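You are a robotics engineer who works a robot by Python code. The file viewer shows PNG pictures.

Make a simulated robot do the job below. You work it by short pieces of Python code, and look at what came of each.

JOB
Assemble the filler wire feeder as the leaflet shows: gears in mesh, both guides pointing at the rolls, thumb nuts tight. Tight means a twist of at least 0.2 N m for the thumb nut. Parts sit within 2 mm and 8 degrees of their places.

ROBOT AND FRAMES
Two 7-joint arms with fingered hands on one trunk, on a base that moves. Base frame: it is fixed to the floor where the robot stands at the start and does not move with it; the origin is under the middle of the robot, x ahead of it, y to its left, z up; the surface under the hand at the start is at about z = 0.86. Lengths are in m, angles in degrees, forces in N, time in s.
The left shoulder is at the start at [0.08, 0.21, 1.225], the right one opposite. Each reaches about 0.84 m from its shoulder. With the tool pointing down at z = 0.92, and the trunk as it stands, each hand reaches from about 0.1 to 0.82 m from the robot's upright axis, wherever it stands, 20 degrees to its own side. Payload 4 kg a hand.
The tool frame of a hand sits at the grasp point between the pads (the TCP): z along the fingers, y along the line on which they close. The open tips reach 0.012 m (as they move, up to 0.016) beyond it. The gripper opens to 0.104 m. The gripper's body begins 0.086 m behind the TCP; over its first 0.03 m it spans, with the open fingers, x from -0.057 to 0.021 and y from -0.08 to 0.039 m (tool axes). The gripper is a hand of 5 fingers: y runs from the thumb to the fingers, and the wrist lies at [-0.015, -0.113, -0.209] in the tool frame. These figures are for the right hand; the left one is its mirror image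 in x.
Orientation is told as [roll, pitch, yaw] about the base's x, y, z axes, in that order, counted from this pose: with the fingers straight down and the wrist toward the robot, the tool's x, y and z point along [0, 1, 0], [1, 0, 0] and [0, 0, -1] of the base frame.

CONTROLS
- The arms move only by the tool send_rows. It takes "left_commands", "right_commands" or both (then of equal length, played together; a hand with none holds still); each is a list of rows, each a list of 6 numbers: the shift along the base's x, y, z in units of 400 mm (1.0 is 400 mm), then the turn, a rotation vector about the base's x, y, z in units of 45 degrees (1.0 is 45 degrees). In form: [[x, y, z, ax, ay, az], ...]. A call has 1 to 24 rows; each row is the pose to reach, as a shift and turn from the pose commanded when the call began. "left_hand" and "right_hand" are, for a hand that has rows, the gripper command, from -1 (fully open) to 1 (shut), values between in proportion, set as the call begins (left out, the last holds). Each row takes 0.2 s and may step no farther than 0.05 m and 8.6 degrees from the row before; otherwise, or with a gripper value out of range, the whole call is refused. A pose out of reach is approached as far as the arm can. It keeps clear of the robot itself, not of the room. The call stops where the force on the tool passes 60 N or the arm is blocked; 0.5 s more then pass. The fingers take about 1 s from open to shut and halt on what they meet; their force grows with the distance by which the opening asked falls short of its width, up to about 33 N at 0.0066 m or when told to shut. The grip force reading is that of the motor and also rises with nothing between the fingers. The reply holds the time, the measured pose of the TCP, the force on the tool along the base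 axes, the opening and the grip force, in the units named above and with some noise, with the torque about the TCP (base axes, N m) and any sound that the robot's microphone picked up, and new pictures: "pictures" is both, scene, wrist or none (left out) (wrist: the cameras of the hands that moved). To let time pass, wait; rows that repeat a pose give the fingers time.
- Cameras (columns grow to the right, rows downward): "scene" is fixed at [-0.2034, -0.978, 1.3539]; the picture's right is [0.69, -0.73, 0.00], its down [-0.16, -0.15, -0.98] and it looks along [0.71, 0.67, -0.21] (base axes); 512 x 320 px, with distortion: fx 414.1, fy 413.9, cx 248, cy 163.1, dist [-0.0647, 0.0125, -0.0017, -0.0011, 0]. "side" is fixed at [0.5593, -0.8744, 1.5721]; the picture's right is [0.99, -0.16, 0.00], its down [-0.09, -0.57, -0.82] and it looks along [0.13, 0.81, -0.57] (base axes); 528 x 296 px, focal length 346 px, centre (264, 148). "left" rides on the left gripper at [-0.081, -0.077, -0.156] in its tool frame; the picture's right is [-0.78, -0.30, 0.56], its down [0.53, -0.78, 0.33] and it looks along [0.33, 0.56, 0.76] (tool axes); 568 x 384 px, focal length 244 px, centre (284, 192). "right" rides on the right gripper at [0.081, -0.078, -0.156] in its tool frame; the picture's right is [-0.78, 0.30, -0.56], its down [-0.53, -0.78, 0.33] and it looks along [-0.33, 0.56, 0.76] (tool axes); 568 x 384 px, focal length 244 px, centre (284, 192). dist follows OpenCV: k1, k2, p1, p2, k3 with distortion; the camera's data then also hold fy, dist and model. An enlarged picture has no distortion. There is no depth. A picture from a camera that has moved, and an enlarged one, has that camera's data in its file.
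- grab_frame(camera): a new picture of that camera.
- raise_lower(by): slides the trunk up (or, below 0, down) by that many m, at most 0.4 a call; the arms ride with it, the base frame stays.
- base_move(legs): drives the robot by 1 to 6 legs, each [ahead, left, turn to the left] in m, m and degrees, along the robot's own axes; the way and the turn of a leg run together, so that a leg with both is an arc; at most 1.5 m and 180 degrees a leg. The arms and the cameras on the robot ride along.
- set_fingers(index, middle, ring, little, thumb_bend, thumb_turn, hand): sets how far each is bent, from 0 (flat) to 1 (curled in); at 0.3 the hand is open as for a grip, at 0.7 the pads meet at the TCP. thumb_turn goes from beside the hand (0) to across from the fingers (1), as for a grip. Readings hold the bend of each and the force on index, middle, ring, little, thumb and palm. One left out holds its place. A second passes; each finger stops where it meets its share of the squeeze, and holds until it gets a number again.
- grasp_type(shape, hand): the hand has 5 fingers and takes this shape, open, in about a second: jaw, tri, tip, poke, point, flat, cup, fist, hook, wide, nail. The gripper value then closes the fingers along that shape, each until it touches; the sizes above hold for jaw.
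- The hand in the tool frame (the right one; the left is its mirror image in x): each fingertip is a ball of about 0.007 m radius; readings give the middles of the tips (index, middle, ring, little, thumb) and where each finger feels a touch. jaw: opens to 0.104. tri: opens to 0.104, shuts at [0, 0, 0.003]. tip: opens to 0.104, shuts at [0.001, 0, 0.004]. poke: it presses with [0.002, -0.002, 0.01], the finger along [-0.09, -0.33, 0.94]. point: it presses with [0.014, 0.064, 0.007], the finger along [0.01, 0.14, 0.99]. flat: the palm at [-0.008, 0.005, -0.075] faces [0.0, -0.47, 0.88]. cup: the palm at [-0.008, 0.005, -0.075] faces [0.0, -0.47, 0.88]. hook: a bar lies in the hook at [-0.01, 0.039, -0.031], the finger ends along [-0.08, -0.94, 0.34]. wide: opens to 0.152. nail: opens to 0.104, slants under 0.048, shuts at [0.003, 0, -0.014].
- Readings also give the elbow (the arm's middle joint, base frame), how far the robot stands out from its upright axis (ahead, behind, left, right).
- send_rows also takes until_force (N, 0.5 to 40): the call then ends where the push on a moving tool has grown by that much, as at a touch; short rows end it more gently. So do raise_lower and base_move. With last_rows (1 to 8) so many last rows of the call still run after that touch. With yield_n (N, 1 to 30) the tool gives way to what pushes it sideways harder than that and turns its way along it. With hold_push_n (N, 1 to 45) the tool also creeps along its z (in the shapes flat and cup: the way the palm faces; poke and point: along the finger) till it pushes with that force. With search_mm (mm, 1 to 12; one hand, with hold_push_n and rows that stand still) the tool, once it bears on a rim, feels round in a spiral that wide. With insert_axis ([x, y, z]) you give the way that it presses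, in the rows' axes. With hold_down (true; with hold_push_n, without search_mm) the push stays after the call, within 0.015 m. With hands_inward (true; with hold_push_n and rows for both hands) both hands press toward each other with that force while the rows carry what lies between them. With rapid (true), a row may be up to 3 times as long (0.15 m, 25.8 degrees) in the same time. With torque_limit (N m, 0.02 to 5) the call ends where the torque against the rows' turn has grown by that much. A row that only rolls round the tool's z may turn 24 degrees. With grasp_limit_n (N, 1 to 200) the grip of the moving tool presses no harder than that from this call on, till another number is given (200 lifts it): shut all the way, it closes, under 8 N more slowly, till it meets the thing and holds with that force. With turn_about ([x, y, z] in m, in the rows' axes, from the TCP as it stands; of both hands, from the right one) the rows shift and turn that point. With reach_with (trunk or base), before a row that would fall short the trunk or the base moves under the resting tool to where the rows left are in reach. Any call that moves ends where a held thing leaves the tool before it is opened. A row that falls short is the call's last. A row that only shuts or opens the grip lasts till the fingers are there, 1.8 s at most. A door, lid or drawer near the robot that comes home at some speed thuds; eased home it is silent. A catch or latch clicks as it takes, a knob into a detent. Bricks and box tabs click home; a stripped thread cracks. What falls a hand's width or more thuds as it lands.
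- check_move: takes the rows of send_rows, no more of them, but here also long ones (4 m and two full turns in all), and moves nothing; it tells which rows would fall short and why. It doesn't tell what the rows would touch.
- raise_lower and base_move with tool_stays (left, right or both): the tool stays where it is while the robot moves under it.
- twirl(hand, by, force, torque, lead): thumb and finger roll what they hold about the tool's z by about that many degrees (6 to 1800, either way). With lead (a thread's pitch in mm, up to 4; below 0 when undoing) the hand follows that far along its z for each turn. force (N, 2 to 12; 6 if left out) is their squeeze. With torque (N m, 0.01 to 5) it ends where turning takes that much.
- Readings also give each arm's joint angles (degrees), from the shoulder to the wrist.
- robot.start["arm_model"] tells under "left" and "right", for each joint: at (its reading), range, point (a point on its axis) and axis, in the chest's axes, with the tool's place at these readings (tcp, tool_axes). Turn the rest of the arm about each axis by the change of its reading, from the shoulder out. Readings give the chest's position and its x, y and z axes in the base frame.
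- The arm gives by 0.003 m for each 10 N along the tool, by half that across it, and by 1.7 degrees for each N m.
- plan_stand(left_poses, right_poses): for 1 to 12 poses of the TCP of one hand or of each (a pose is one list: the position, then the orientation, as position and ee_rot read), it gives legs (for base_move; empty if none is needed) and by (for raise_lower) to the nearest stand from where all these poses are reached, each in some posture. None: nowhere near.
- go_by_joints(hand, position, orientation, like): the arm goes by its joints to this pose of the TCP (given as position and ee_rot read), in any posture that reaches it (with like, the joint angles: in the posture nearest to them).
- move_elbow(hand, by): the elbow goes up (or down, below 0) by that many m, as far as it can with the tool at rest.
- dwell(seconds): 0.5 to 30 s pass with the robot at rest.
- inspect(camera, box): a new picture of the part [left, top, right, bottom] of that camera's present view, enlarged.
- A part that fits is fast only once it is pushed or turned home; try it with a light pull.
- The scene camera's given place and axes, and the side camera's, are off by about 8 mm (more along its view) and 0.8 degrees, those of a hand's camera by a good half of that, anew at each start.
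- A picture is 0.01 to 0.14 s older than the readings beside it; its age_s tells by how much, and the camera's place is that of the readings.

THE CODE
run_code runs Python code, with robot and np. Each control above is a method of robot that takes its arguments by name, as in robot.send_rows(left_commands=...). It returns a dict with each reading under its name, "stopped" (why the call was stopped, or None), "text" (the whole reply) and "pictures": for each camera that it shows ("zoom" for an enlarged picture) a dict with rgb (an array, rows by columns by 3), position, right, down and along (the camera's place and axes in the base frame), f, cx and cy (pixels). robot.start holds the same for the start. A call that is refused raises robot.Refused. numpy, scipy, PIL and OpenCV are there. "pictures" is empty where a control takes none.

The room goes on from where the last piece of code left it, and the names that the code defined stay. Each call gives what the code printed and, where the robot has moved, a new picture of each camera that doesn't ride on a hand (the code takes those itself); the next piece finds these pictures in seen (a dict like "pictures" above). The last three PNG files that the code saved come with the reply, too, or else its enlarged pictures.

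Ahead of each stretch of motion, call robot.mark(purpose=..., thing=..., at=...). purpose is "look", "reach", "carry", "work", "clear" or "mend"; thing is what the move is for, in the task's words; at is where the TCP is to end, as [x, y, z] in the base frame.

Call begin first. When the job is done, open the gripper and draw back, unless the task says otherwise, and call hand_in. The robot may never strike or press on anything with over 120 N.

Request:
begin()

```text
The code runs in /workdir/runs/start0.
time: 0.0
left_position: [0.4794, 0.057, 1.1359]
left_ee_rot: [0.1, 0.1, 0.0]
left_contact_force: [-0.6, 0.0, -0.4]
left_wrist_torque: [0.0, 0.01, -0.02]
left_grip_width: 0.1039
left_grip_force: 0.1
left_shape: jaw
left_bend: [0.3, 0.3, 0.3, 0.3, 0.3, 0.97]
left_finger forces: [0.1, 0.0, 0.0, 0.0, 0.0, 0.0]
left_fingertips: [[-0.006, 0.0579, 0.003], [0.0108, 0.0587, 0.0042], [0.0276, 0.0603, 0.0003], [0.0426, 0.0581, -0.019], [-0.0003, -0.0585, 0.0017]]
left_joint angles: [-49.5, 64.3, 28.4, 104.3, -47.3, -115.4, -11.9]
left_elbow: [0.2449, 0.007, 1.0806]
right_position: [0.5282, -0.3171, 1.1641]
right_ee_rot: [0.1, 0.0, 0.0]
right_contact_force: [-0.3, -0.2, -0.6]
right_wrist_torque: [-0.04, 0.02, -0.02]
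right_grip_width: 0.1037
right_grip_force: 0.0
right_shape: jaw
right_bend: [0.3, 0.3, 0.3, 0.3, 0.3, 0.97]
right_finger forces: [0.1, 0.0, 0.1, 0.0, 0.0, 0.1]
right_fingertips: [[0.0059, 0.0581, 0.003], [-0.0112, 0.0593, 0.0042], [-0.0287, 0.0596, 0.0001], [-0.0431, 0.0566, -0.0185], [0.0006, -0.0596, 0.0018]]
right_joint angles: [38.2, 70.2, -23.5, 93.1, 39.8, -115.5, 9.8]
right_elbow: [0.2899, -0.3851, 1.1062]
trunk travel left (down, up): [-0.6, 0.24]
robot x, y, heading: [-0.0024, 0.0024, 0.2]
stands out: [0.605, 0.27, 0.299, 0.456]
chest position: [0.0026, -0.0021, 1.2246]
chest axes: [[1.0, 0.0, -0.0027], [0.0, 1.0, 0.0013], [0.0027, -0.0013, 1.0]]
at 0 s; pictures: scene, side
```

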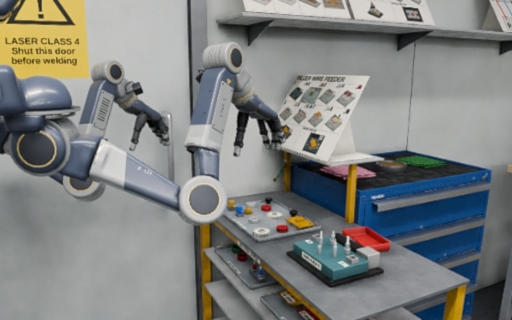

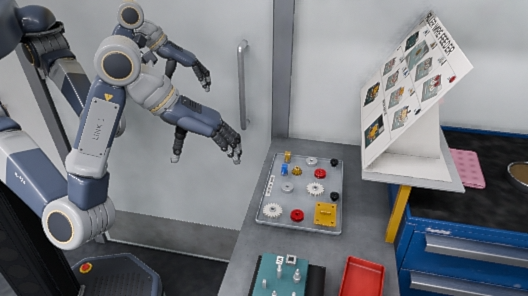

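```python
from PIL import Image
import cv2
def save(p,name,scale=1):
    im=Image.fromarray(p['rgb'] if isinstance(p,dict) else p)
    if scale!=1: im=im.resize((int(im.width*scale),int(im.height*scale)),Image.LANCZOS)
    im.save(name)
r=robot.inspect(camera='scene',box=[270,65,380,170]); save(r['pictures']['zoom'],'a.png'); print(r['text'], r['pictures']['zoom']['rgb'].shape)
r=robot.grab_frame(camera='right'); save(r['pictures']['right'],'b.png',2); print(r['text'])
r=robot.grab_frame(camera='left'); save(r['pictures']['left'],'c.png',2); print(r['text'])
print(robot.start.keys())
print(robot.start['arm_model'])
```

```text
3.02 times; it has an f, cx and cy of its own (320, 512, 3)
taken
taken
dict_keys(['stopped', 'text', 'time', 'left_position', 'left_ee_rot', 'left_contact_force', 'left_wrist_torque', 'left_grip_width', 'left_grip_force', 'left_shape', 'left_bend', 'left_finger forces', 'left_fingertips', 'left_joint angles', 'left_elbow', 'right_position', 'right_ee_rot', 'right_contact_force', 'right_wrist_torque', 'right_grip_width', 'right_grip_force', 'right_shape', 'right_bend', 'right_finger forces', 'right_fingertips', 'right_joint angles', 'right_elbow', 'trunk travel left (down, up)', 'robot x, y, heading', 'stands out', 'chest position', 'chest axes', 'pictures', 'arm_model'])
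{'left': {'at': [-49.54, 64.26, 28.37, 104.29, -47.34, -115.44, -11.9], 'range': [[-107.0, 107.0], [-66.0, 124.0], [-147.0, 147.0], [2.0, 147.0], [-164.0, 164.0], [-115.0, 115.0], [-172.0, 172.0]], 'point': [[0.0765, 0.2117, 0.07], [0.0767, 0.2116, 0.0], [0.1294, 0.1499, -0.0388], [0.2402, 0.0055, -0.1454], [0.2685, 0.0367, -0.0568], [0.3591, 0.0749, 0.1219], [0.4014, 0.0748, 0.0662]], 'axis': [[-0.0027, 0.0013, 1.0], [-0.7608, -0.649, -0.0012], [-0.5858, 0.6859, 0.4318], [-0.5367, -0.7274, 0.4275], [-0.4439, -0.1875, -0.8762], [0.164, -0.9784, 0.1262], [-0.6049, 0.0014, 0.7963]], 'slides': [False, False, False, False, False, False, False], 'tcp': [0.4733, 0.0595, -0.0868], 'tool_axes': [[0.0002, 1.0, -0.0016], [1.0, -0.0002, 0.0038], [0.0038, -0.0016, -1.0]]}, 'right': {'at': [38.18, 70.18, -23.54, 93.14, 39.81, -115.48, 9.83], 'range': [[-107.0, 107.0], [-66.0, 124.0], [-147.0, 147.0], [2.0, 147.0], [-164.0, 164.0], [-115.0, 115.0], [-172.0, 172.0]], 'point': [[0.0765, -0.2083, 0.0706], [0.0767, -0.2084, 0.0006], [0.1433, -0.2608, -0.0297], [0.289, -0.3855, -0.1176], [0.3166, -0.3591, -0.0272], [0.4079, -0.3276, 0.1524], [0.4503, -0.3276, 0.0967]], 'axis': [[0.0027, -0.0013, -1.0], [-0.6182, -0.786, -0.0007], [0.7404, -0.582, -0.3362], [-0.4614, -0.8038, 0.3755], [0.4476, 0.1546, 0.8808], [0.1361, -0.9852, 0.1037], [0.6053, -0.0002, -0.796]], 'slides': [False, False, False, False, False, False, False], 'tcp': [0.5223, -0.3127, -0.0563], 'tool_axes': [[-0.0002, 1.0, -0.0004], [1.0, 0.0002, 0.0044], [0.0044, -0.0004, -1.0]]}}
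at 0 s; pictures: a.png, b.png, c.png
```

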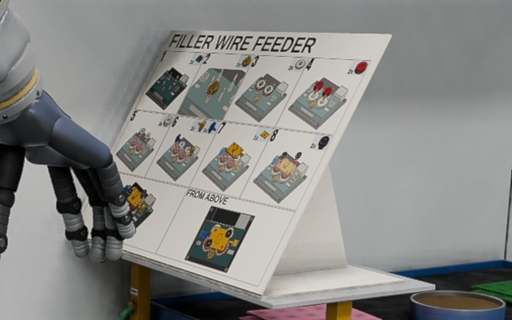

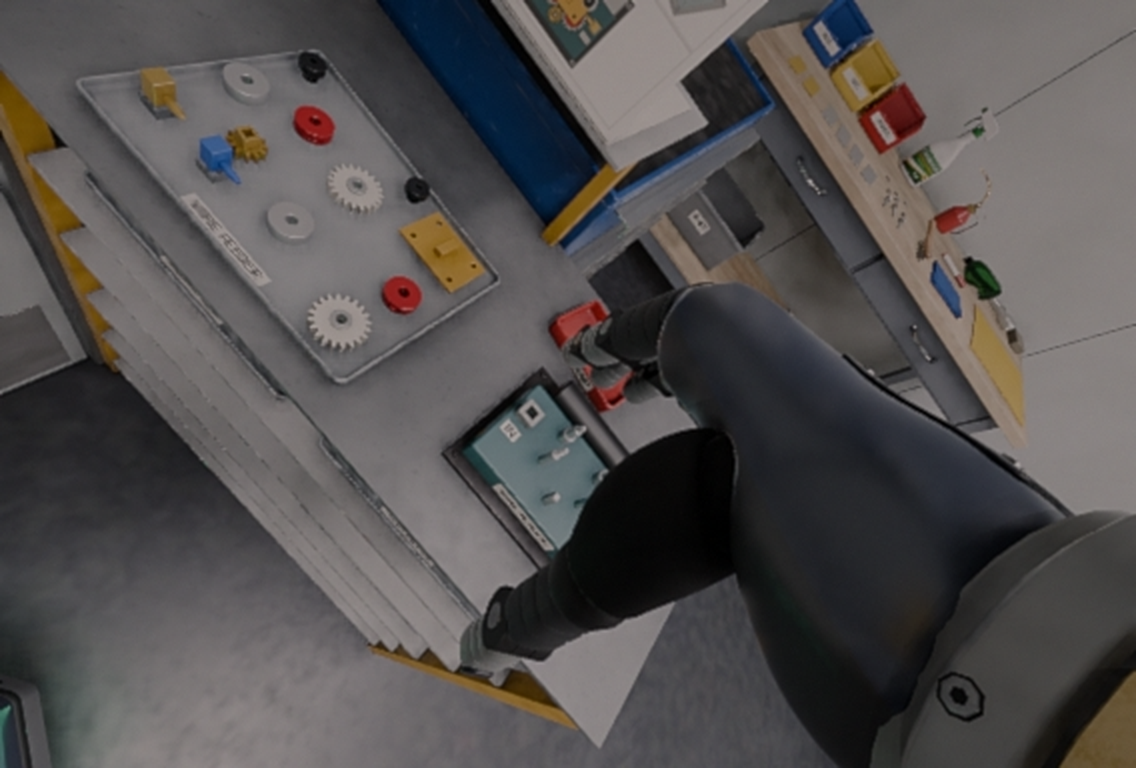

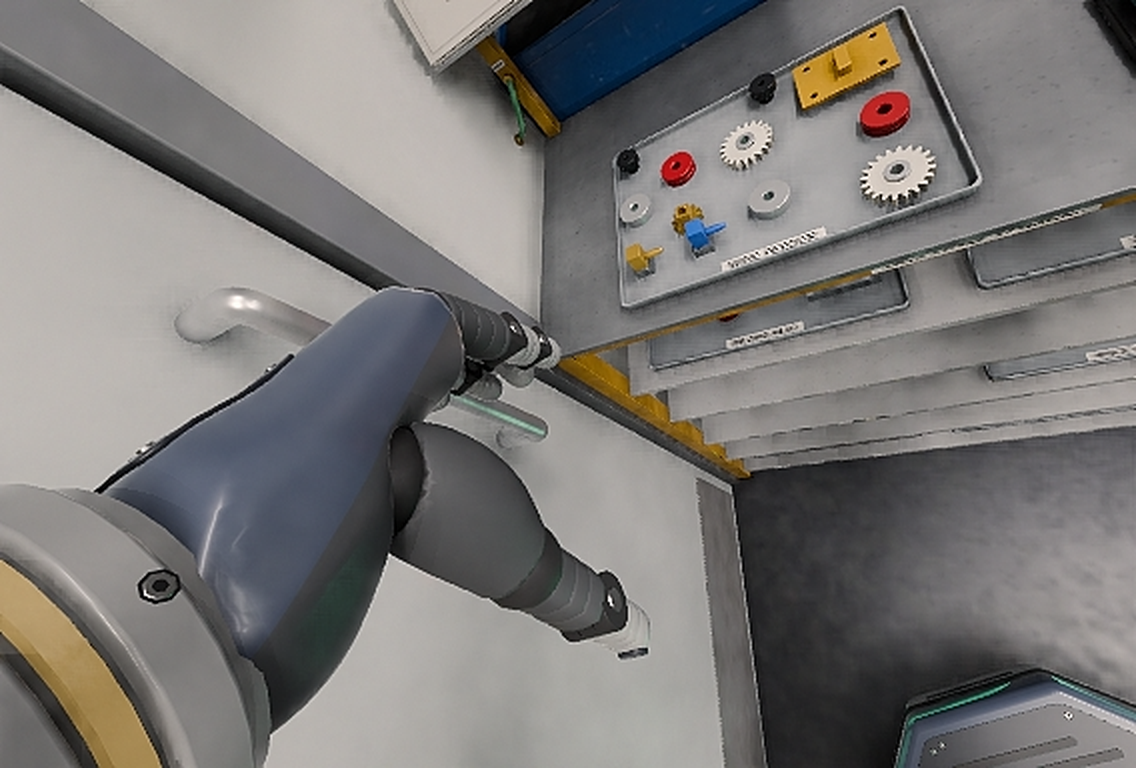

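```python
def zoom(cam,box,name=None,scale=1):
    r=robot.inspect(camera=cam,box=list(box)); p=r['pictures']['zoom']
    if name: save(p,name,scale)
    return p
p=zoom('scene',[285,78,350,118],'a.png',2)
p=zoom('scene',[275,100,340,140],'b.png',2)
p=zoom('scene',[270,120,335,163],'c.png',2)
print({k:v for k,v in p.items() if k!='rgb'})
```

```text
{'position': array([-0.2034, -0.978 ,  1.3539]), 'right': array([ 0.6859, -0.7277,  0.    ]), 'down': array([-0.1555, -0.1465, -0.9769]), 'along': array([ 0.7109,  0.6701, -0.2137]), 'f': 3072.6, 'cx': -149.9, 'cy': 320.5, 'age_s': 0.048}
at 0 s; pictures: a.png, b.png, c.png
```

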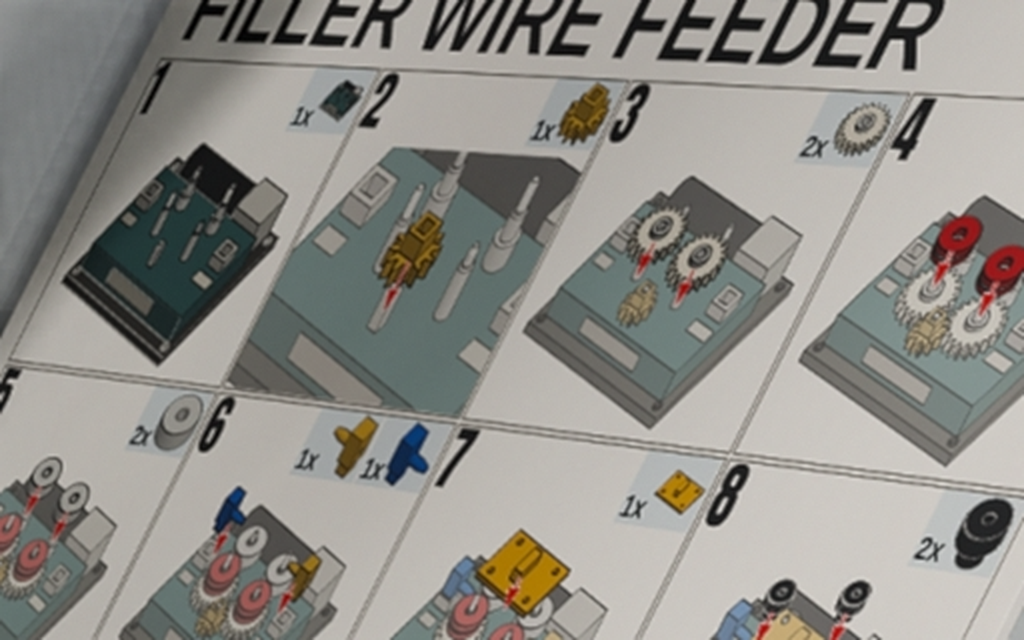

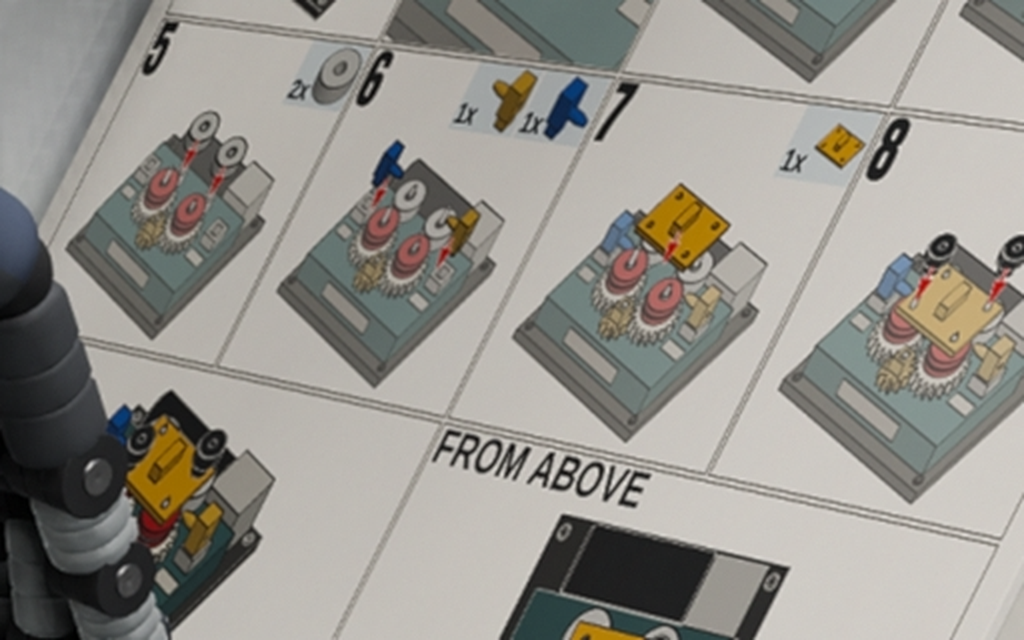

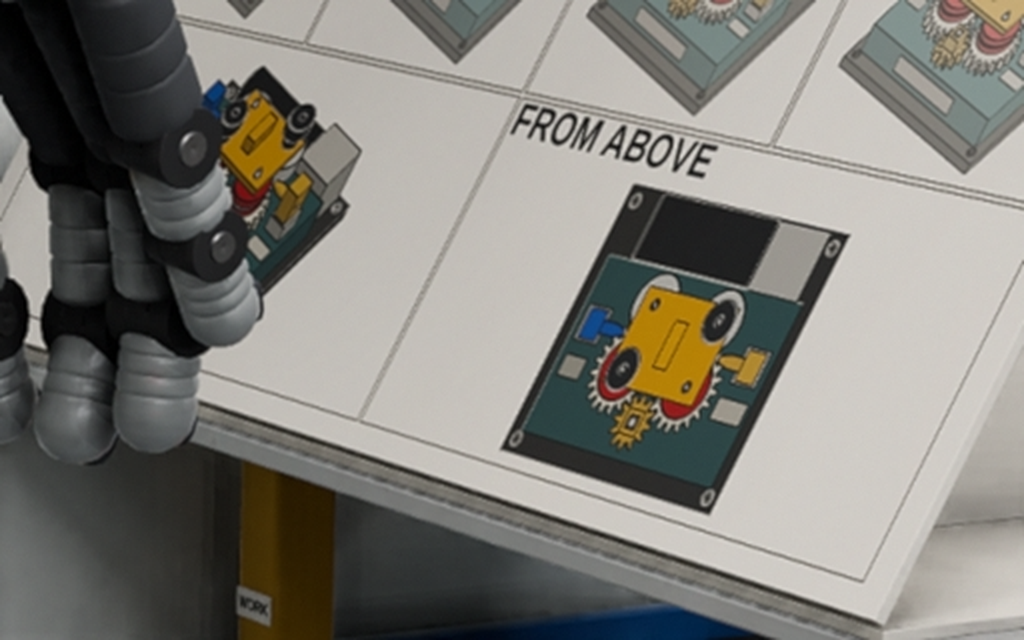

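```python
p=zoom('scene',[283,220,393,290],'a.png',2)
p=zoom('side',[240,240,340,296],'b.png',2)
p=zoom('side',[245,140,355,240],'c.png',2)
```

```text
at 0 s; pictures: a.png, b.png, c.png
```

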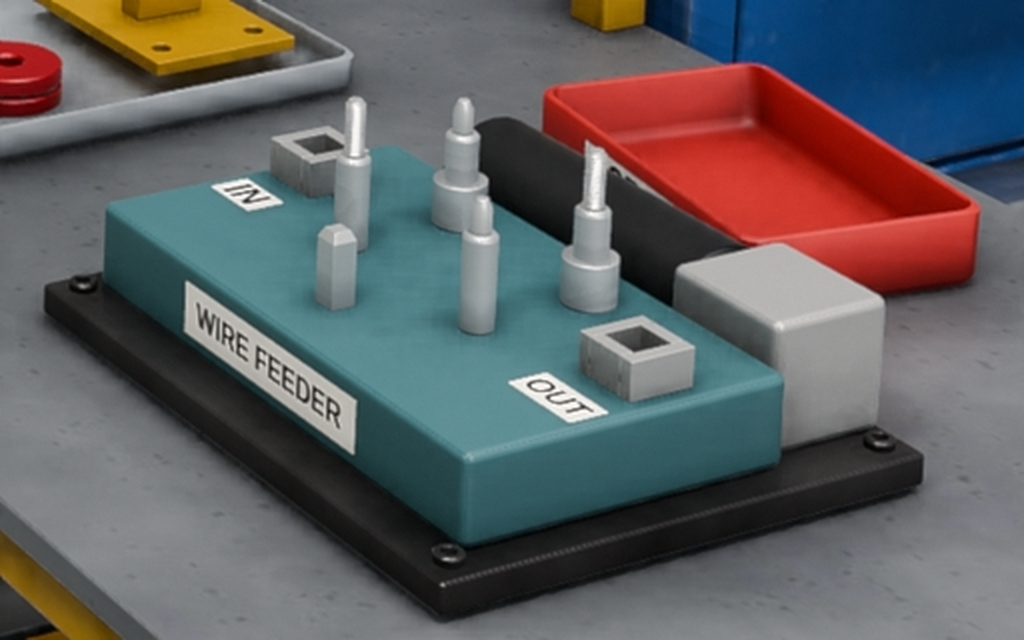

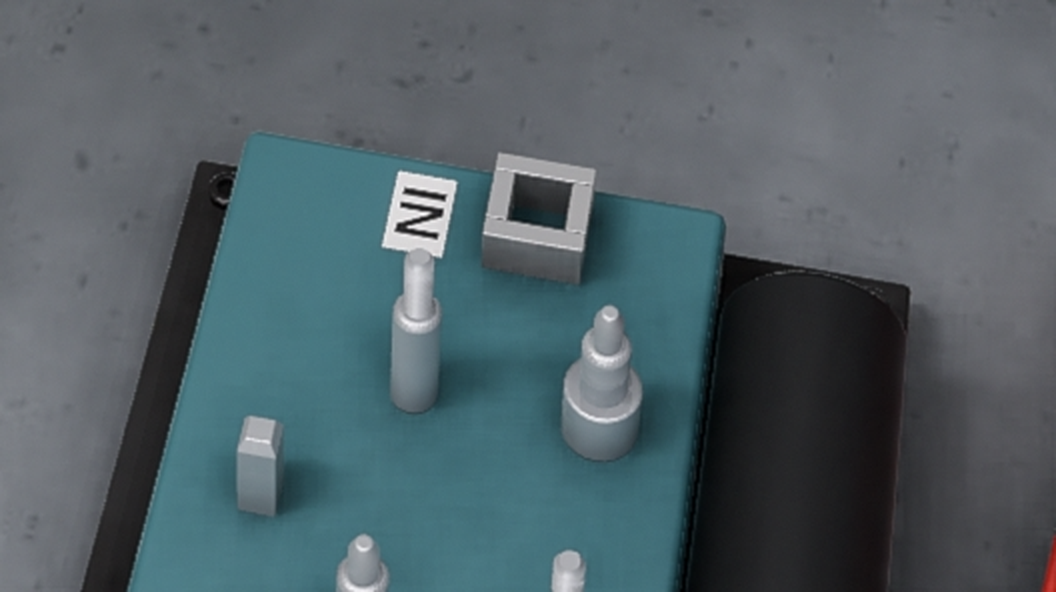

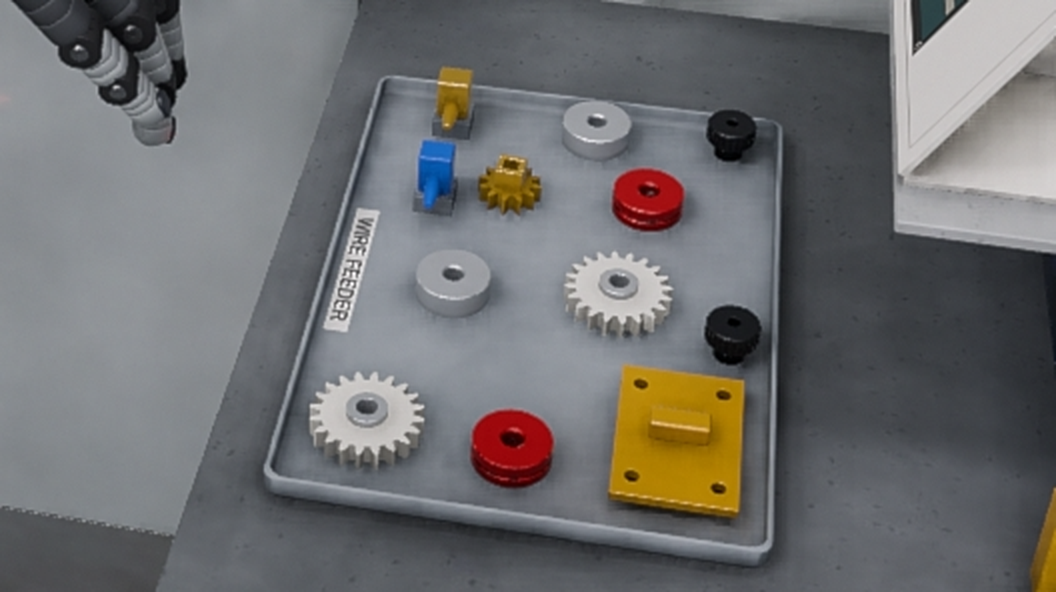

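```python
p=zoom('side',[270,145,358,194],'a.png',2)
p=zoom('side',[258,190,346,239],'b.png',2)
p=zoom('scene',[222,190,322,245],'c.png',2)
```

```text
at 0 s; pictures: a.png, b.png, c.png
```

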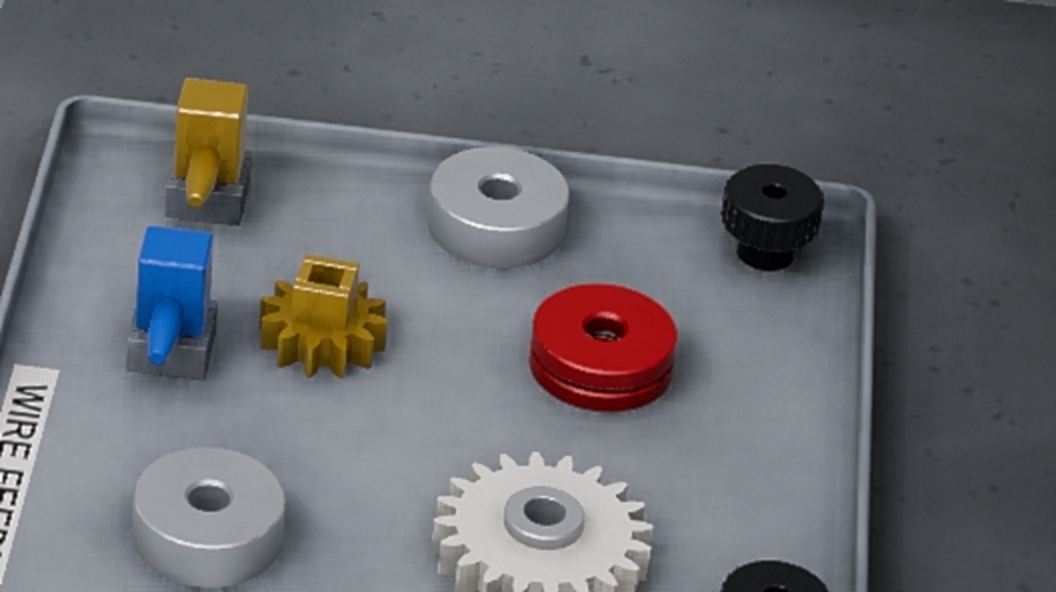

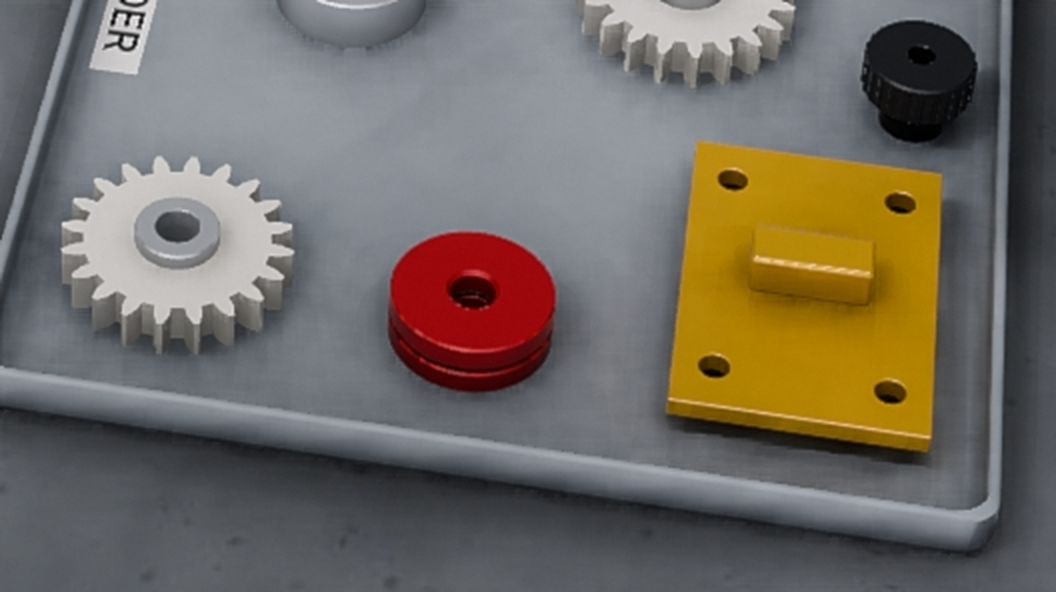

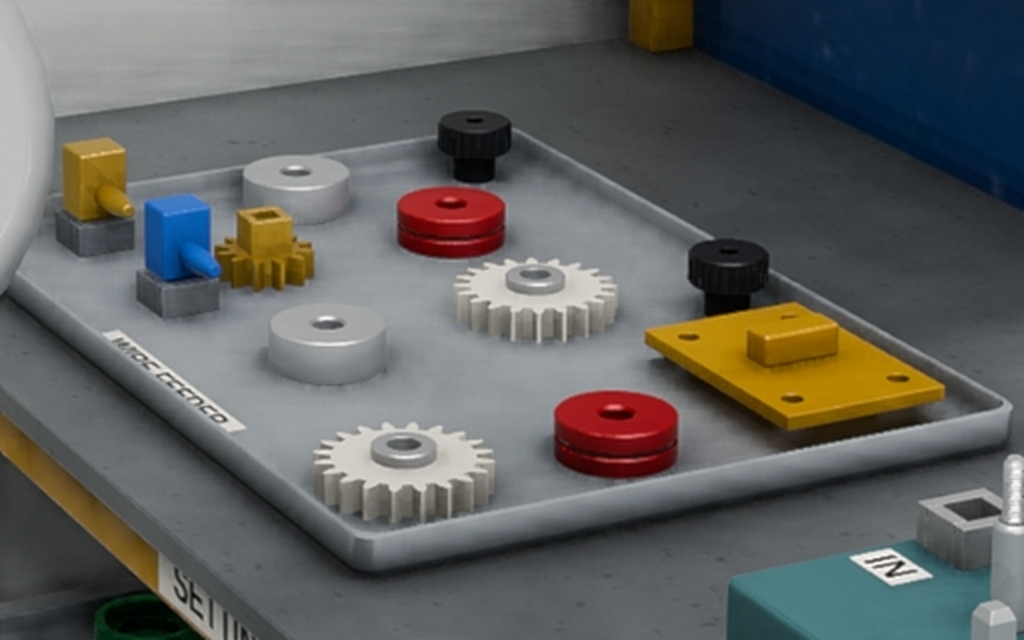

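```python
Z={}
Z['r_base0']=zoom('right',[215,175,345,290],'a.png',2)
Z['r_tray0']=zoom('right',[30,15,260,200],'b.png',2)
Z['l_tray0']=zoom('left',[295,0,505,160],'c.png',2)
for k in Z: print(k,{a:b for a,b in Z[k].items() if a!='rgb'},Z[k]['rgb'].shape)
```

```text
r_base0 {'position': array([ 0.4512, -0.2346,  1.3198]), 'right': array([ 0.2964, -0.7784,  0.5534]), 'down': array([-0.7772, -0.5334, -0.334 ]), 'along': array([ 0.5551, -0.3311, -0.763 ]), 'f': 814.9, 'cx': 297.4, 'cy': 56.8, 'age_s': 0.044} (384, 568, 3)
r_tray0 {'position': array([ 0.4512, -0.2346,  1.3198]), 'right': array([ 0.2964, -0.7784,  0.5534]), 'down': array([-0.7772, -0.5334, -0.334 ]), 'along': array([ 0.5551, -0.3311, -0.763 ]), 'f': 506.6, 'cx': 572.5, 'cy': 367.4, 'age_s': 0.044} (384, 568, 3)
l_tray0 {'position': array([ 0.4029, -0.0251,  1.2903]), 'right': array([-0.2969, -0.7753, -0.5574]), 'down': array([-0.7772,  0.5354, -0.3307]), 'along': array([ 0.5548,  0.335 , -0.7615]), 'f': 585.7, 'cx': 5.6, 'cy': 460.8, 'age_s': 0.04} (384, 568, 3)
at 0 s; pictures: a.png, b.png, c.png
```

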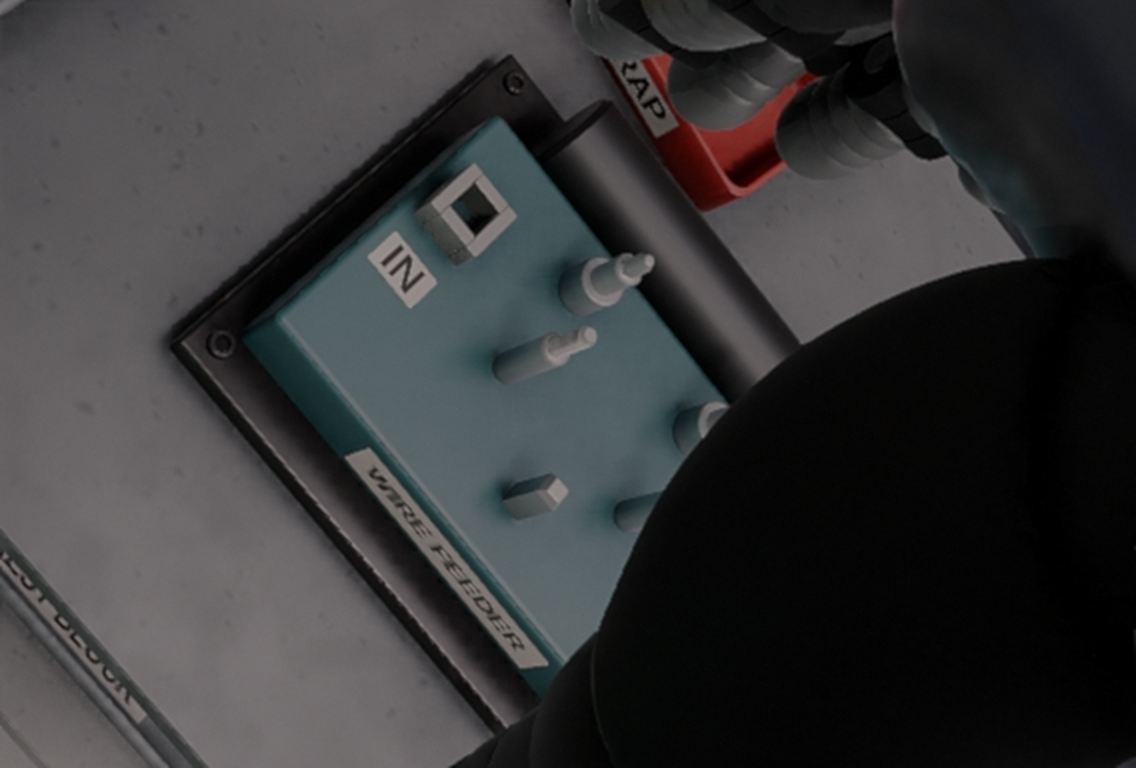

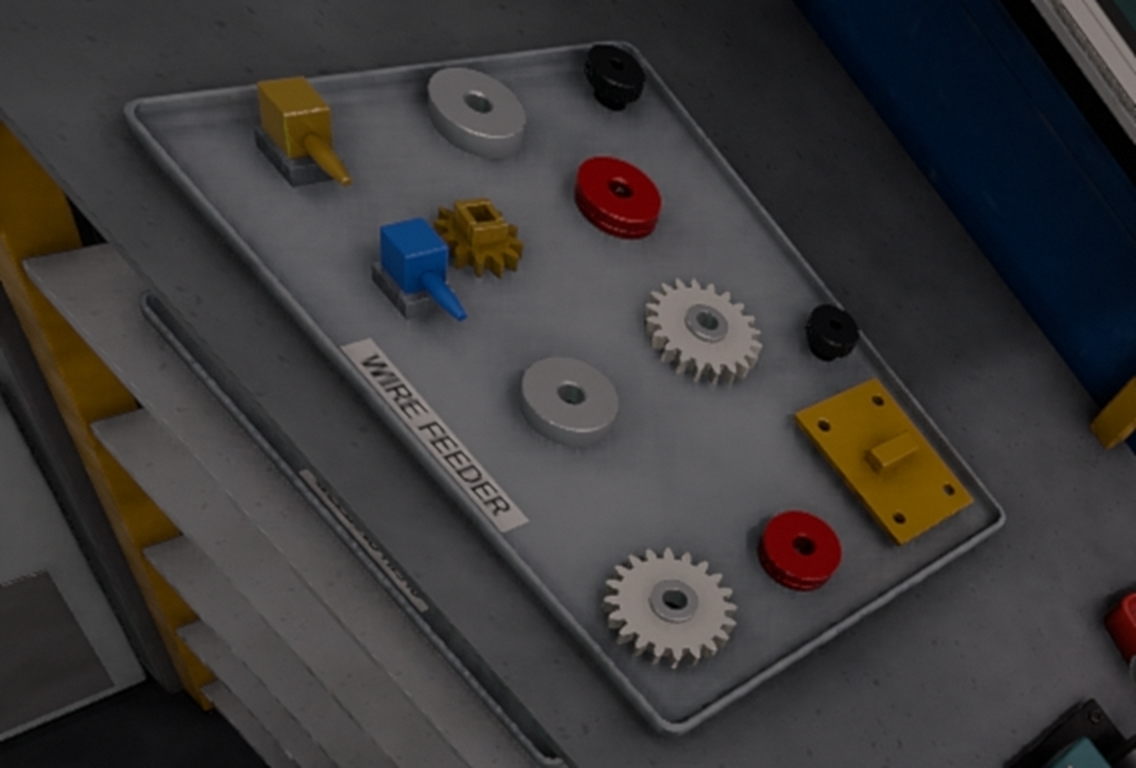

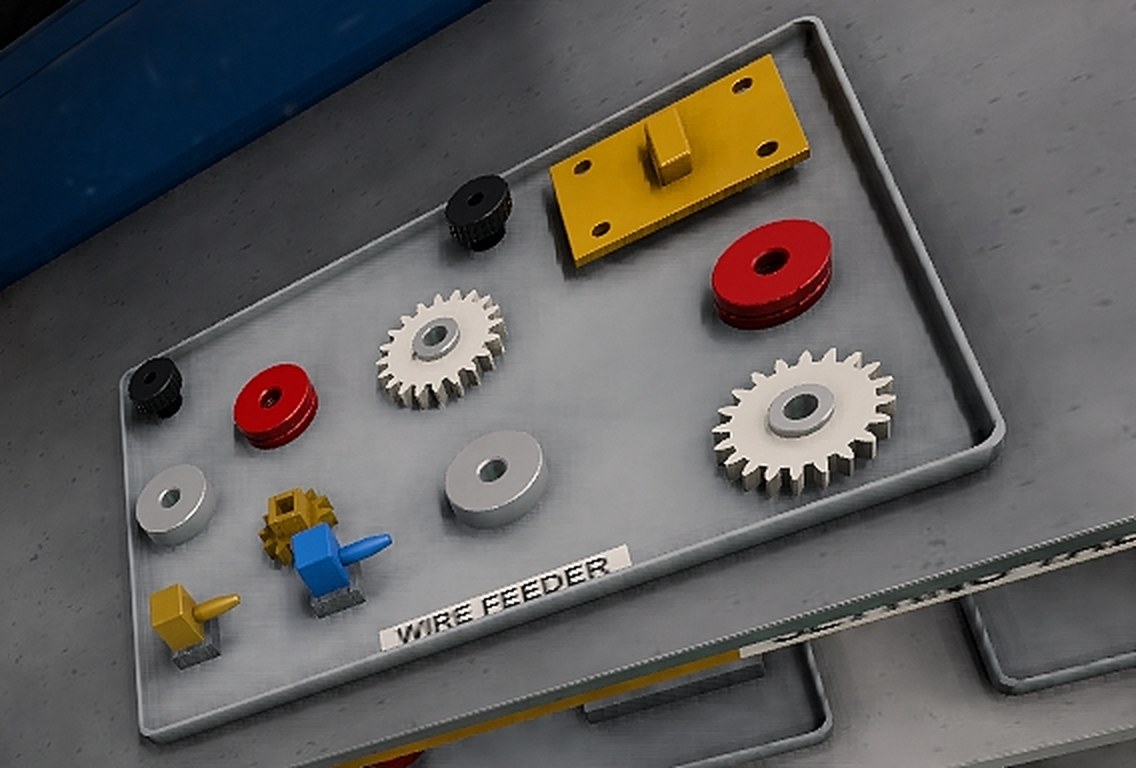

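```python
lib = r'''
import numpy as np, cv2
from PIL import Image, ImageDraw
from scipy.spatial.transform import Rotation as Rot
from scipy.optimize import least_squares
R0=np.array([[0,1,0],[1,0,0],[0,0,-1.]]).T
def Rtool(e): return Rot.from_euler('xyz',e,degrees=True).as_matrix()@R0
def eul(R): return Rot.from_matrix(R@R0.T).as_euler('xyz',degrees=True)
CAMERR={c:np.zeros(6) for c in ['scene','side','left','right']}
def campose(p,err=None):
    R=np.array([p['right'],p['down'],p['along']],float).T
    U,S,Vt=np.linalg.svd(R); R=U@Vt
    e=CAMERR[p['cam']] if err is None else err
    return np.array(p['position'],float)+R@e[:3], R@Rot.from_rotvec(e[3:]).as_matrix()
def proj(p,X,err=None):
    c,R=campose(p,err); q=(np.asarray(X,float)-c)@R
    return np.stack([p['f']*q[...,0]/q[...,2]+p['cx'],p['f']*q[...,1]/q[...,2]+p['cy']],-1)
def ray(p,uv,err=None):
    c,R=campose(p,err); d=R@np.array([(uv[0]-p['cx'])/p['f'],(uv[1]-p['cy'])/p['f'],1]); return c,d/np.linalg.norm(d)
def onz(p,uv,z):
    c,d=ray(p,uv); return c+d*(z-c[2])/d[2]
def tri(obs):
    A=np.zeros((3,3));b=np.zeros(3)
    for p,uv in obs:
        c,d=ray(p,uv); M=np.eye(3)-np.outer(d,d); A+=M; b+=M@c
    return np.linalg.solve(A,b)
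'''
open('lib.py','w').write(lib); exec(lib)
def zoom(cam,box,name=None,scale=2):
    r=robot.inspect(camera=cam,box=[int(round(b)) for b in box]); p=r['pictures']['zoom']; p['cam']=cam
    if name: save(p,name,scale)
    return p
for k in Z: Z[k]['cam']='right' if k[0]=='r' else 'left'
Z['sd1']=zoom('side',[270,145,358,194]);Z['sd2']=zoom('side',[258,190,346,239]);Z['sc1']=zoom('scene',[222,190,322,245])
Z['sc2']=zoom('scene',[283,220,393,290]);Z['sd3']=zoom('side',[240,240,340,296])
OBS=[]
def add(k,d,s=2,w=1):
    for n,uv in d.items(): OBS.append((k,n,(np.array(uv,float)+0.5)/s-0.5,w))
add('sd1',dict(greyB=(499,186),redB=(605,325),nutB=(774,190),pinion=(327,272),greyA=(209,494),gearB=(544,510)))
add('sd2',dict(gearA=(177,225),redA=(472,289),nutA=(921,55),c1=(732,179),c2=(900,202),c3=(713,365),c4=(890,391)))
add('sc1',dict(greyB=(295,171),nutB=(474,120),redB=(451,202),pinion=(264,214),gearB=(535,273),greyA=(327,322),nutA=(728,250),gearA=(403,443),redA=(616,412),c1=(688,337),c3=(792,398),c4=(898,378)))
add('r_tray0',dict(greyB=(478,100),redB=(620,189),pinion=(480,211),gearB=(707,320),greyA=(571,393),gearA=(675,598),redA=(803,544),c1=(824,425),c2=(877,400),c3=(898,518),c4=(949,489)))
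add('l_tray0',dict(greyB=(170,497),nutB=(150,378),redB=(271,399),pinion=(285,504),gearB=(434,336),greyA=(491,469),nutA=(475,200),gearA=(800,407),redA=(770,261),c1=(600,229),c2=(582,166),c3=(766,149),c4=(741,85)))
add('sc2',dict(P1=(355,99),P2=(463,100),P3=(481,197),P4=(595,146),shaft=(336,228),sIN=(320,143)))
add('sd3',dict(P1=(419,257),P2=(609,312),P3=(363,541),P4=(568,557),shaft=(260,424),sIN=(540,201)))
add('r_base0',dict(P1=(587,336),P2=(647,262),shaft=(557,490),sIN=(474,208)))
cams=['scene','side','left','right']
def bundle(verbose=True,extra=None):
    names=sorted({o[1] for o in OBS}); names=[n for n in names if sum(o[1]==n for o in OBS)>1]
    X0=np.array([tri([(Z[k],uv) for k,n2,uv,w in OBS if n2==n]) for n in names])
    def res(x):
        E={c:x[6*i:6*i+6] for i,c in enumerate(cams)}; X=dict(zip(names,x[24:].reshape(-1,3)))
        r=[]
        for k,n,uv,w in OBS:
            if n in X: r+=list((proj(Z[k],X[n],E[Z[k]['cam']])-uv)*w/0.8)
        for c in cams:
            s=1 if c in('scene','side') else 0.55
            r+=list(E[c][:3]/(0.005*s))+list(E[c][3:]/(np.radians(0.5)*s))
        if extra: r+=list(extra(E,X))
        return np.array(r)
    x0=np.concatenate([CAMERR[c] for c in cams]+[X0.ravel()])
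    s=least_squares(res,x0,x_scale=0.001)
    for i,c in enumerate(cams): CAMERR[c]=s.x[6*i:6*i+6].copy()
    X=dict(zip(names,s.x[24:].reshape(-1,3)))
    if verbose:
        for c in cams: print(c,np.round(CAMERR[c][:3]*1000,1),np.round(np.degrees(CAMERR[c][3:]),2))
        for n in names: print(n,np.round(X[n],4),[np.round(np.linalg.norm(proj(Z[k],X[n])-uv),1) for k,n2,uv,w in OBS if n2==n])
    return X
np.set_printoptions(suppress=True,precision=4,linewidth=160)
X=bundle()
for i in range(4):
    p=robot.grab_frame(camera='right')['pictures']['right']; print(p['position'],p['along'],p['right'])
```

```text
scene [-0.3  2.6  4.2] [-0.18  0.12  0.27]
side [-3.7  0.3 -3.3] [-0.03 -0.1  -0.11]
left [-2.4  3.1 -2.8] [-0.23 -0.25  0.07]
right [ 2.1 -0.9  4.5] [-0.2   0.43 -0.21]
P1 [ 0.6613 -0.4252  0.9459] [np.float64(0.6), np.float64(0.3), np.float64(0.6)]
P2 [ 0.6976 -0.4393  0.939 ] [np.float64(0.1), np.float64(0.5), np.float64(0.7)]
P3 [ 0.6396 -0.481   0.9389] [np.float64(0.2), np.float64(0.1)]
P4 [ 0.6759 -0.4952  0.9469] [np.float64(0.2), np.float64(0.1)]
c1 [ 0.8212 -0.2001  0.8791] [np.float64(0.2), np.float64(0.4), np.float64(0.3), np.float64(0.3)]
c2 [ 0.8576 -0.214   0.8795] [np.float64(0.1), np.float64(0.5), np.float64(0.3)]
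c3 [ 0.8003 -0.256   0.8786] [np.float64(0.2), np.float64(0.3), np.float64(0.2), np.float64(0.2)]
c4 [ 0.837  -0.2698  0.8787] [np.float64(0.2), np.float64(0.4), np.float64(0.2), np.float64(0.2)]
gearA [ 0.6891 -0.1952  0.88  ] [np.float64(0.4), np.float64(0.3), np.float64(0.8), np.float64(0.4)]
gearB [ 0.8307 -0.1288  0.8809] [np.float64(0.2), np.float64(0.2), np.float64(0.1), np.float64(0.1)]
greyA [ 0.7492 -0.1099  0.881 ] [np.float64(0.1), np.float64(0.3), np.float64(0.5), np.float64(0.3)]
greyB [0.8551 0.0017 0.882 ] [np.float64(0.3), np.float64(0.4), np.float64(0.5), np.float64(0.4)]
nutA [ 0.8746 -0.1755  0.8884] [np.float64(0.1), np.float64(0.3), np.float64(0.3)]
nutB [ 0.9251 -0.0221  0.8898] [np.float64(0.1), np.float64(0.2), np.float64(0.1)]
pinion [ 0.7963 -0.038   0.8897] [np.float64(0.4), np.float64(0.5), np.float64(0.5), np.float64(0.8)]
redA [ 0.752  -0.2257  0.8799] [np.float64(0.2), np.float64(0.2), np.float64(0.3), np.float64(0.0)]
redB [ 0.8663 -0.0614  0.8814] [np.float64(0.5), np.float64(0.5), np.float64(0.7), np.float64(0.9)]
sIN [ 0.6957 -0.3914  0.9126] [np.float64(0.1), np.float64(0.3), np.float64(0.4)]
shaft [ 0.6259 -0.4431  0.9234] [np.float64(0.8), np.float64(0.6), np.float64(0.6)]
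[ 0.4512 -0.2346  1.3198] [ 0.5551 -0.3311 -0.763 ] [ 0.2964 -0.7784  0.5534]
[ 0.4512 -0.2346  1.3198] [ 0.5551 -0.3311 -0.763 ] [ 0.2964 -0.7784  0.5534]
[ 0.4512 -0.2346  1.3198] [ 0.5551 -0.3311 -0.763 ] [ 0.2964 -0.7784  0.5534]
[ 0.4512 -0.2346  1.3198] [ 0.5551 -0.3311 -0.763 ] [ 0.2964 -0.7784  0.5534]
at 0 s; pictures: 019_zoom.png, 020_zoom.png, 021_zoom.png
```

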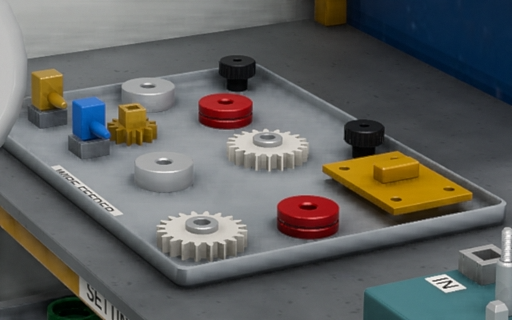

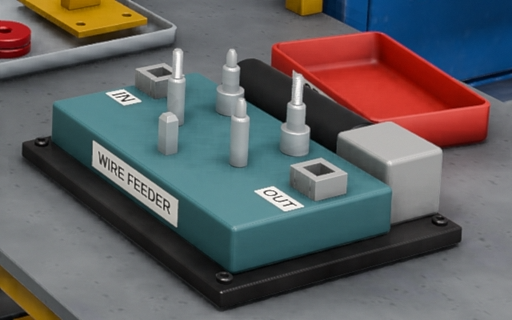

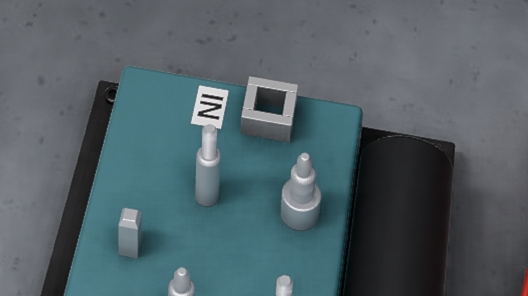

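```python
Z['sdF']=zoom('side',[0,0,528,296],'a.png',2)
Z['scF']=zoom('scene',[0,0,512,320],'b.png',2)
Z['lF']=zoom('left',[0,0,568,384],'c.png',2)
Z['rF']=zoom('right',[0,0,568,384])
for k in ['sdF','scF','lF','rF']: print(k,Z[k]['f'],Z[k]['cx'],Z[k]['cy'])
```

```text
sdF 346.3 264.0 148.0
scF 399.2 246.9 162.4
lF 244.0 284.0 192.0
rF 244.0 284.0 192.0
at 0 s; pictures: a.png, b.png, c.png
```

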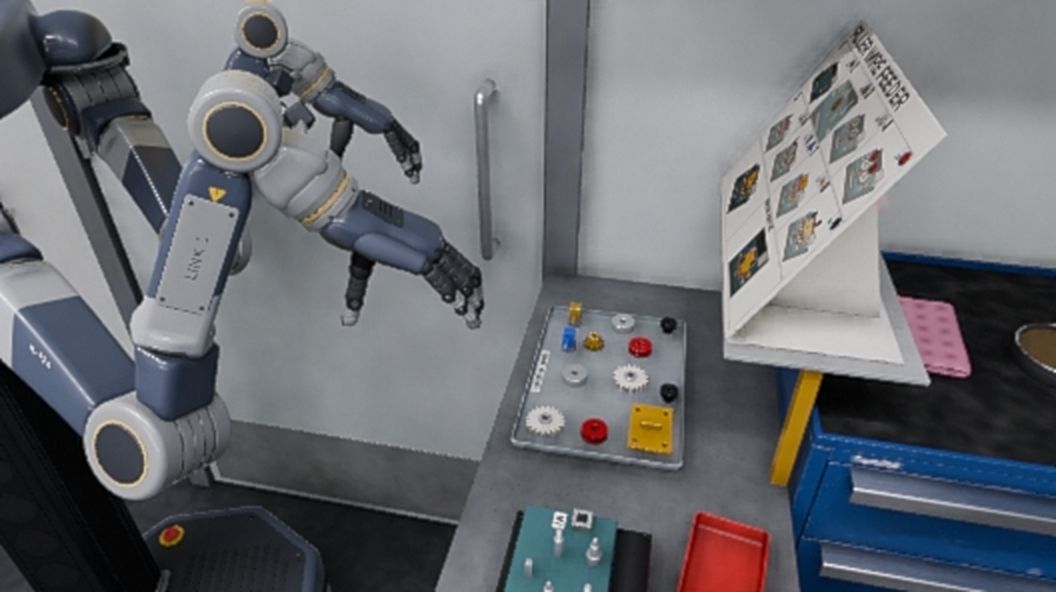

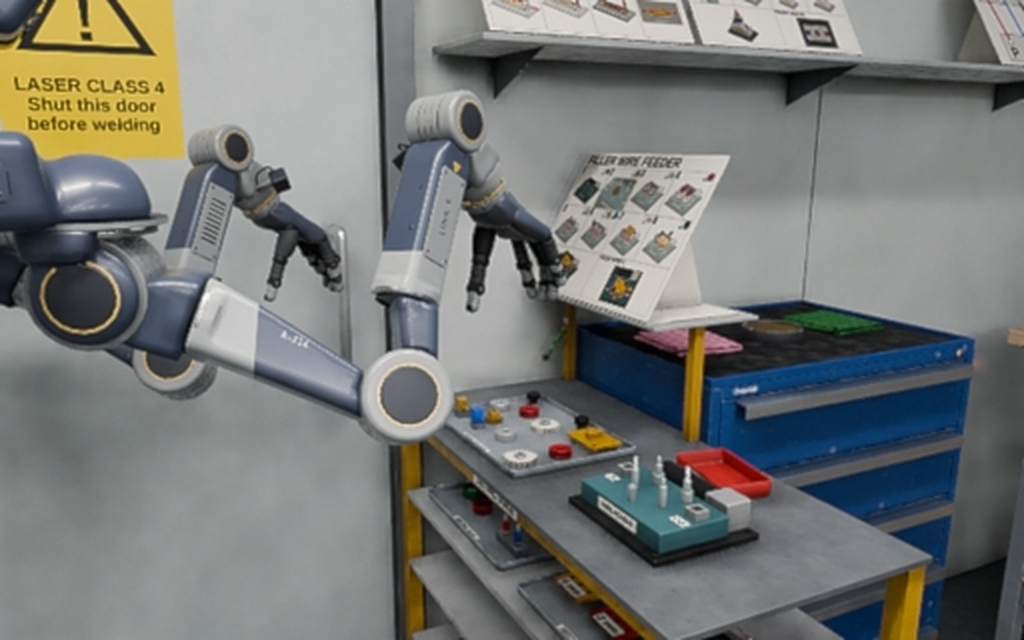

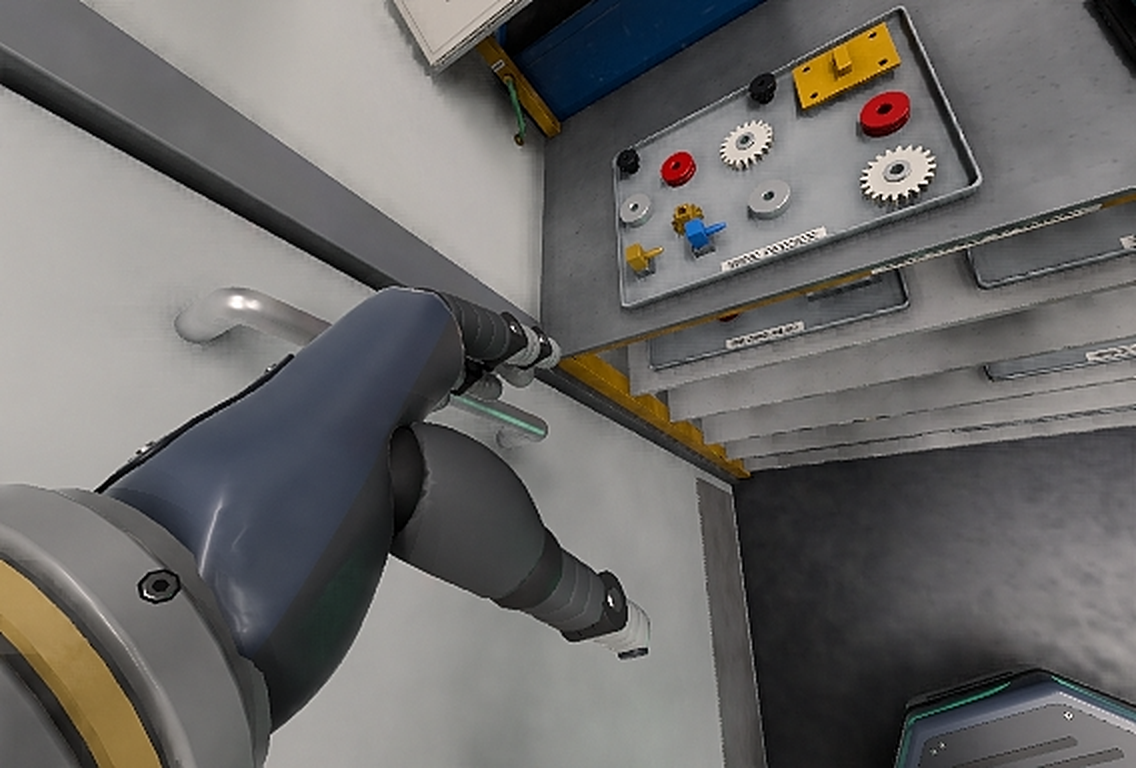

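```python
def h(u,v,s=2): return (np.array([u,v],float)+0.5)/s-0.5
# feeder frame
def setframe(X):
    global O,TH,U,V
    a=(X['P2']-X['P1'])+(X['P4']-X['P3']); b=(X['P1']-X['P3'])+(X['P2']-X['P4'])
    TH=np.degrees(np.arctan2(a[1]-b[0],a[0]+b[1]))
    U=np.array([np.cos(np.radians(TH)),np.sin(np.radians(TH)),0]);V=np.array([-U[1],U[0],0])
    O=(X['P1']+X['P2']+X['P3']+X['P4'])/4; O[2]=0
setframe(X); print(O,TH)
def loc(P): P=np.asarray(P); return np.array([(P-O)@U,(P-O)@V,P[2]])
def wld(u,v,z): return O+u*U+v*V+np.array([0,0,z])
for n in X: print(n,np.round(loc(X[n])*1000,1))
print('robot',loc([0,0,0]))
def T(*a): return tri([(Z[k],h(u,v)) for k,u,v in a])
for n,P in dict(handle_top=T(('sdF',485,90),('lF',240,298)),handle_bot=T(('sdF',487,257),('lF',545,432)),
  shelf_near=T(('sdF',724,345),('scF',655,324)),shelf_back=T(('sdF',929,379),('scF',757,316)),
  leaf_top_near=T(('sdF',946,134),('scF',730,155)), shelf_far=T(('scF',560,298),('lF',437,70)),
  bench_far=onz(Z['sdF'],h(543,282),0.86),bench_edge=onz(Z['sdF'],h(437,590),0.86),bench_near=onz(Z['scF'],h(669,638),0.86),
  wallfloor=onz(Z['lF'],h(765,760),0),wallfloor2=onz(Z['lF'],h(735,485),0), basefront=onz(Z['sdF'],h(322,560),0.25)).items():
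    print(n,P,loc(P))
```

```text
[ 0.6686 -0.4602  0.    ] -21.26292309177132
P1 [-19.5  29.9 945.9]
P2 [ 19.4  30.  939. ]
P3 [-19.4 -29.9 938.9]
P4 [ 19.5 -30.  946.9]
c1 [ 47.9 297.7 879.1]
c2 [ 86.9 298.  879.5]
c3 [ 48.7 238.1 878.6]
c4 [ 87.9 238.5 878.7]
gearA [-77.  254.4 880. ]
gearB [ 30.9 367.6 880.9]
greyA [-51.9 355.7 881. ]
greyB [  6.3 498.1 882. ]
nutA [ 88.7 340.  888.4]
nutB [ 80.1 501.3 889.8]
pinion [-34.1 439.8 889.7]
redA [ -7.3 248.8 879.9]
redB [ 39.6 443.4 881.4]
sIN [  0.3  73.9 912.6]
shaft [-45.9   0.4 923.4]
robot [-0.79    0.1864  0.    ]
handle_top [0.6576 0.2012 1.2054] [-0.2501  0.6124  1.2054]
handle_bot [0.6492 0.1953 0.9066] [-0.2558  0.6038  0.9066]
shelf_near [ 0.8683 -0.3164  1.0806] [0.1339 0.2064 1.0806]
shelf_back [ 1.0709 -0.3922  1.0709] [0.3503 0.2093 1.0709]
leaf_top_near [ 1.0147 -0.3552  1.3381] [0.2845 0.2234 1.3381]
shelf_far [1.1763 0.1167 1.0218] [0.264  0.7218 1.0218]
bench_far [0.7496 0.1688 0.86  ] [-0.1527  0.6156  0.86  ]
bench_edge [ 0.5247 -0.4209  0.86  ] [-0.1484 -0.0156  0.86  ]
bench_near [ 0.4517 -0.6062  0.86  ] [-0.1492 -0.2147  0.86  ]
wallfloor [0.227  0.4376 0.    ] [-0.7372  0.6766  0.    ]
wallfloor2 [ 0.7697  0.2144 -0.    ] [-0.1504  0.6653 -0.    ]
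basefront [0.2573 0.0781 0.25  ] [-0.5785  0.3525  0.25  ]
at 0 s; pictures: none, as the robot has not moved
```

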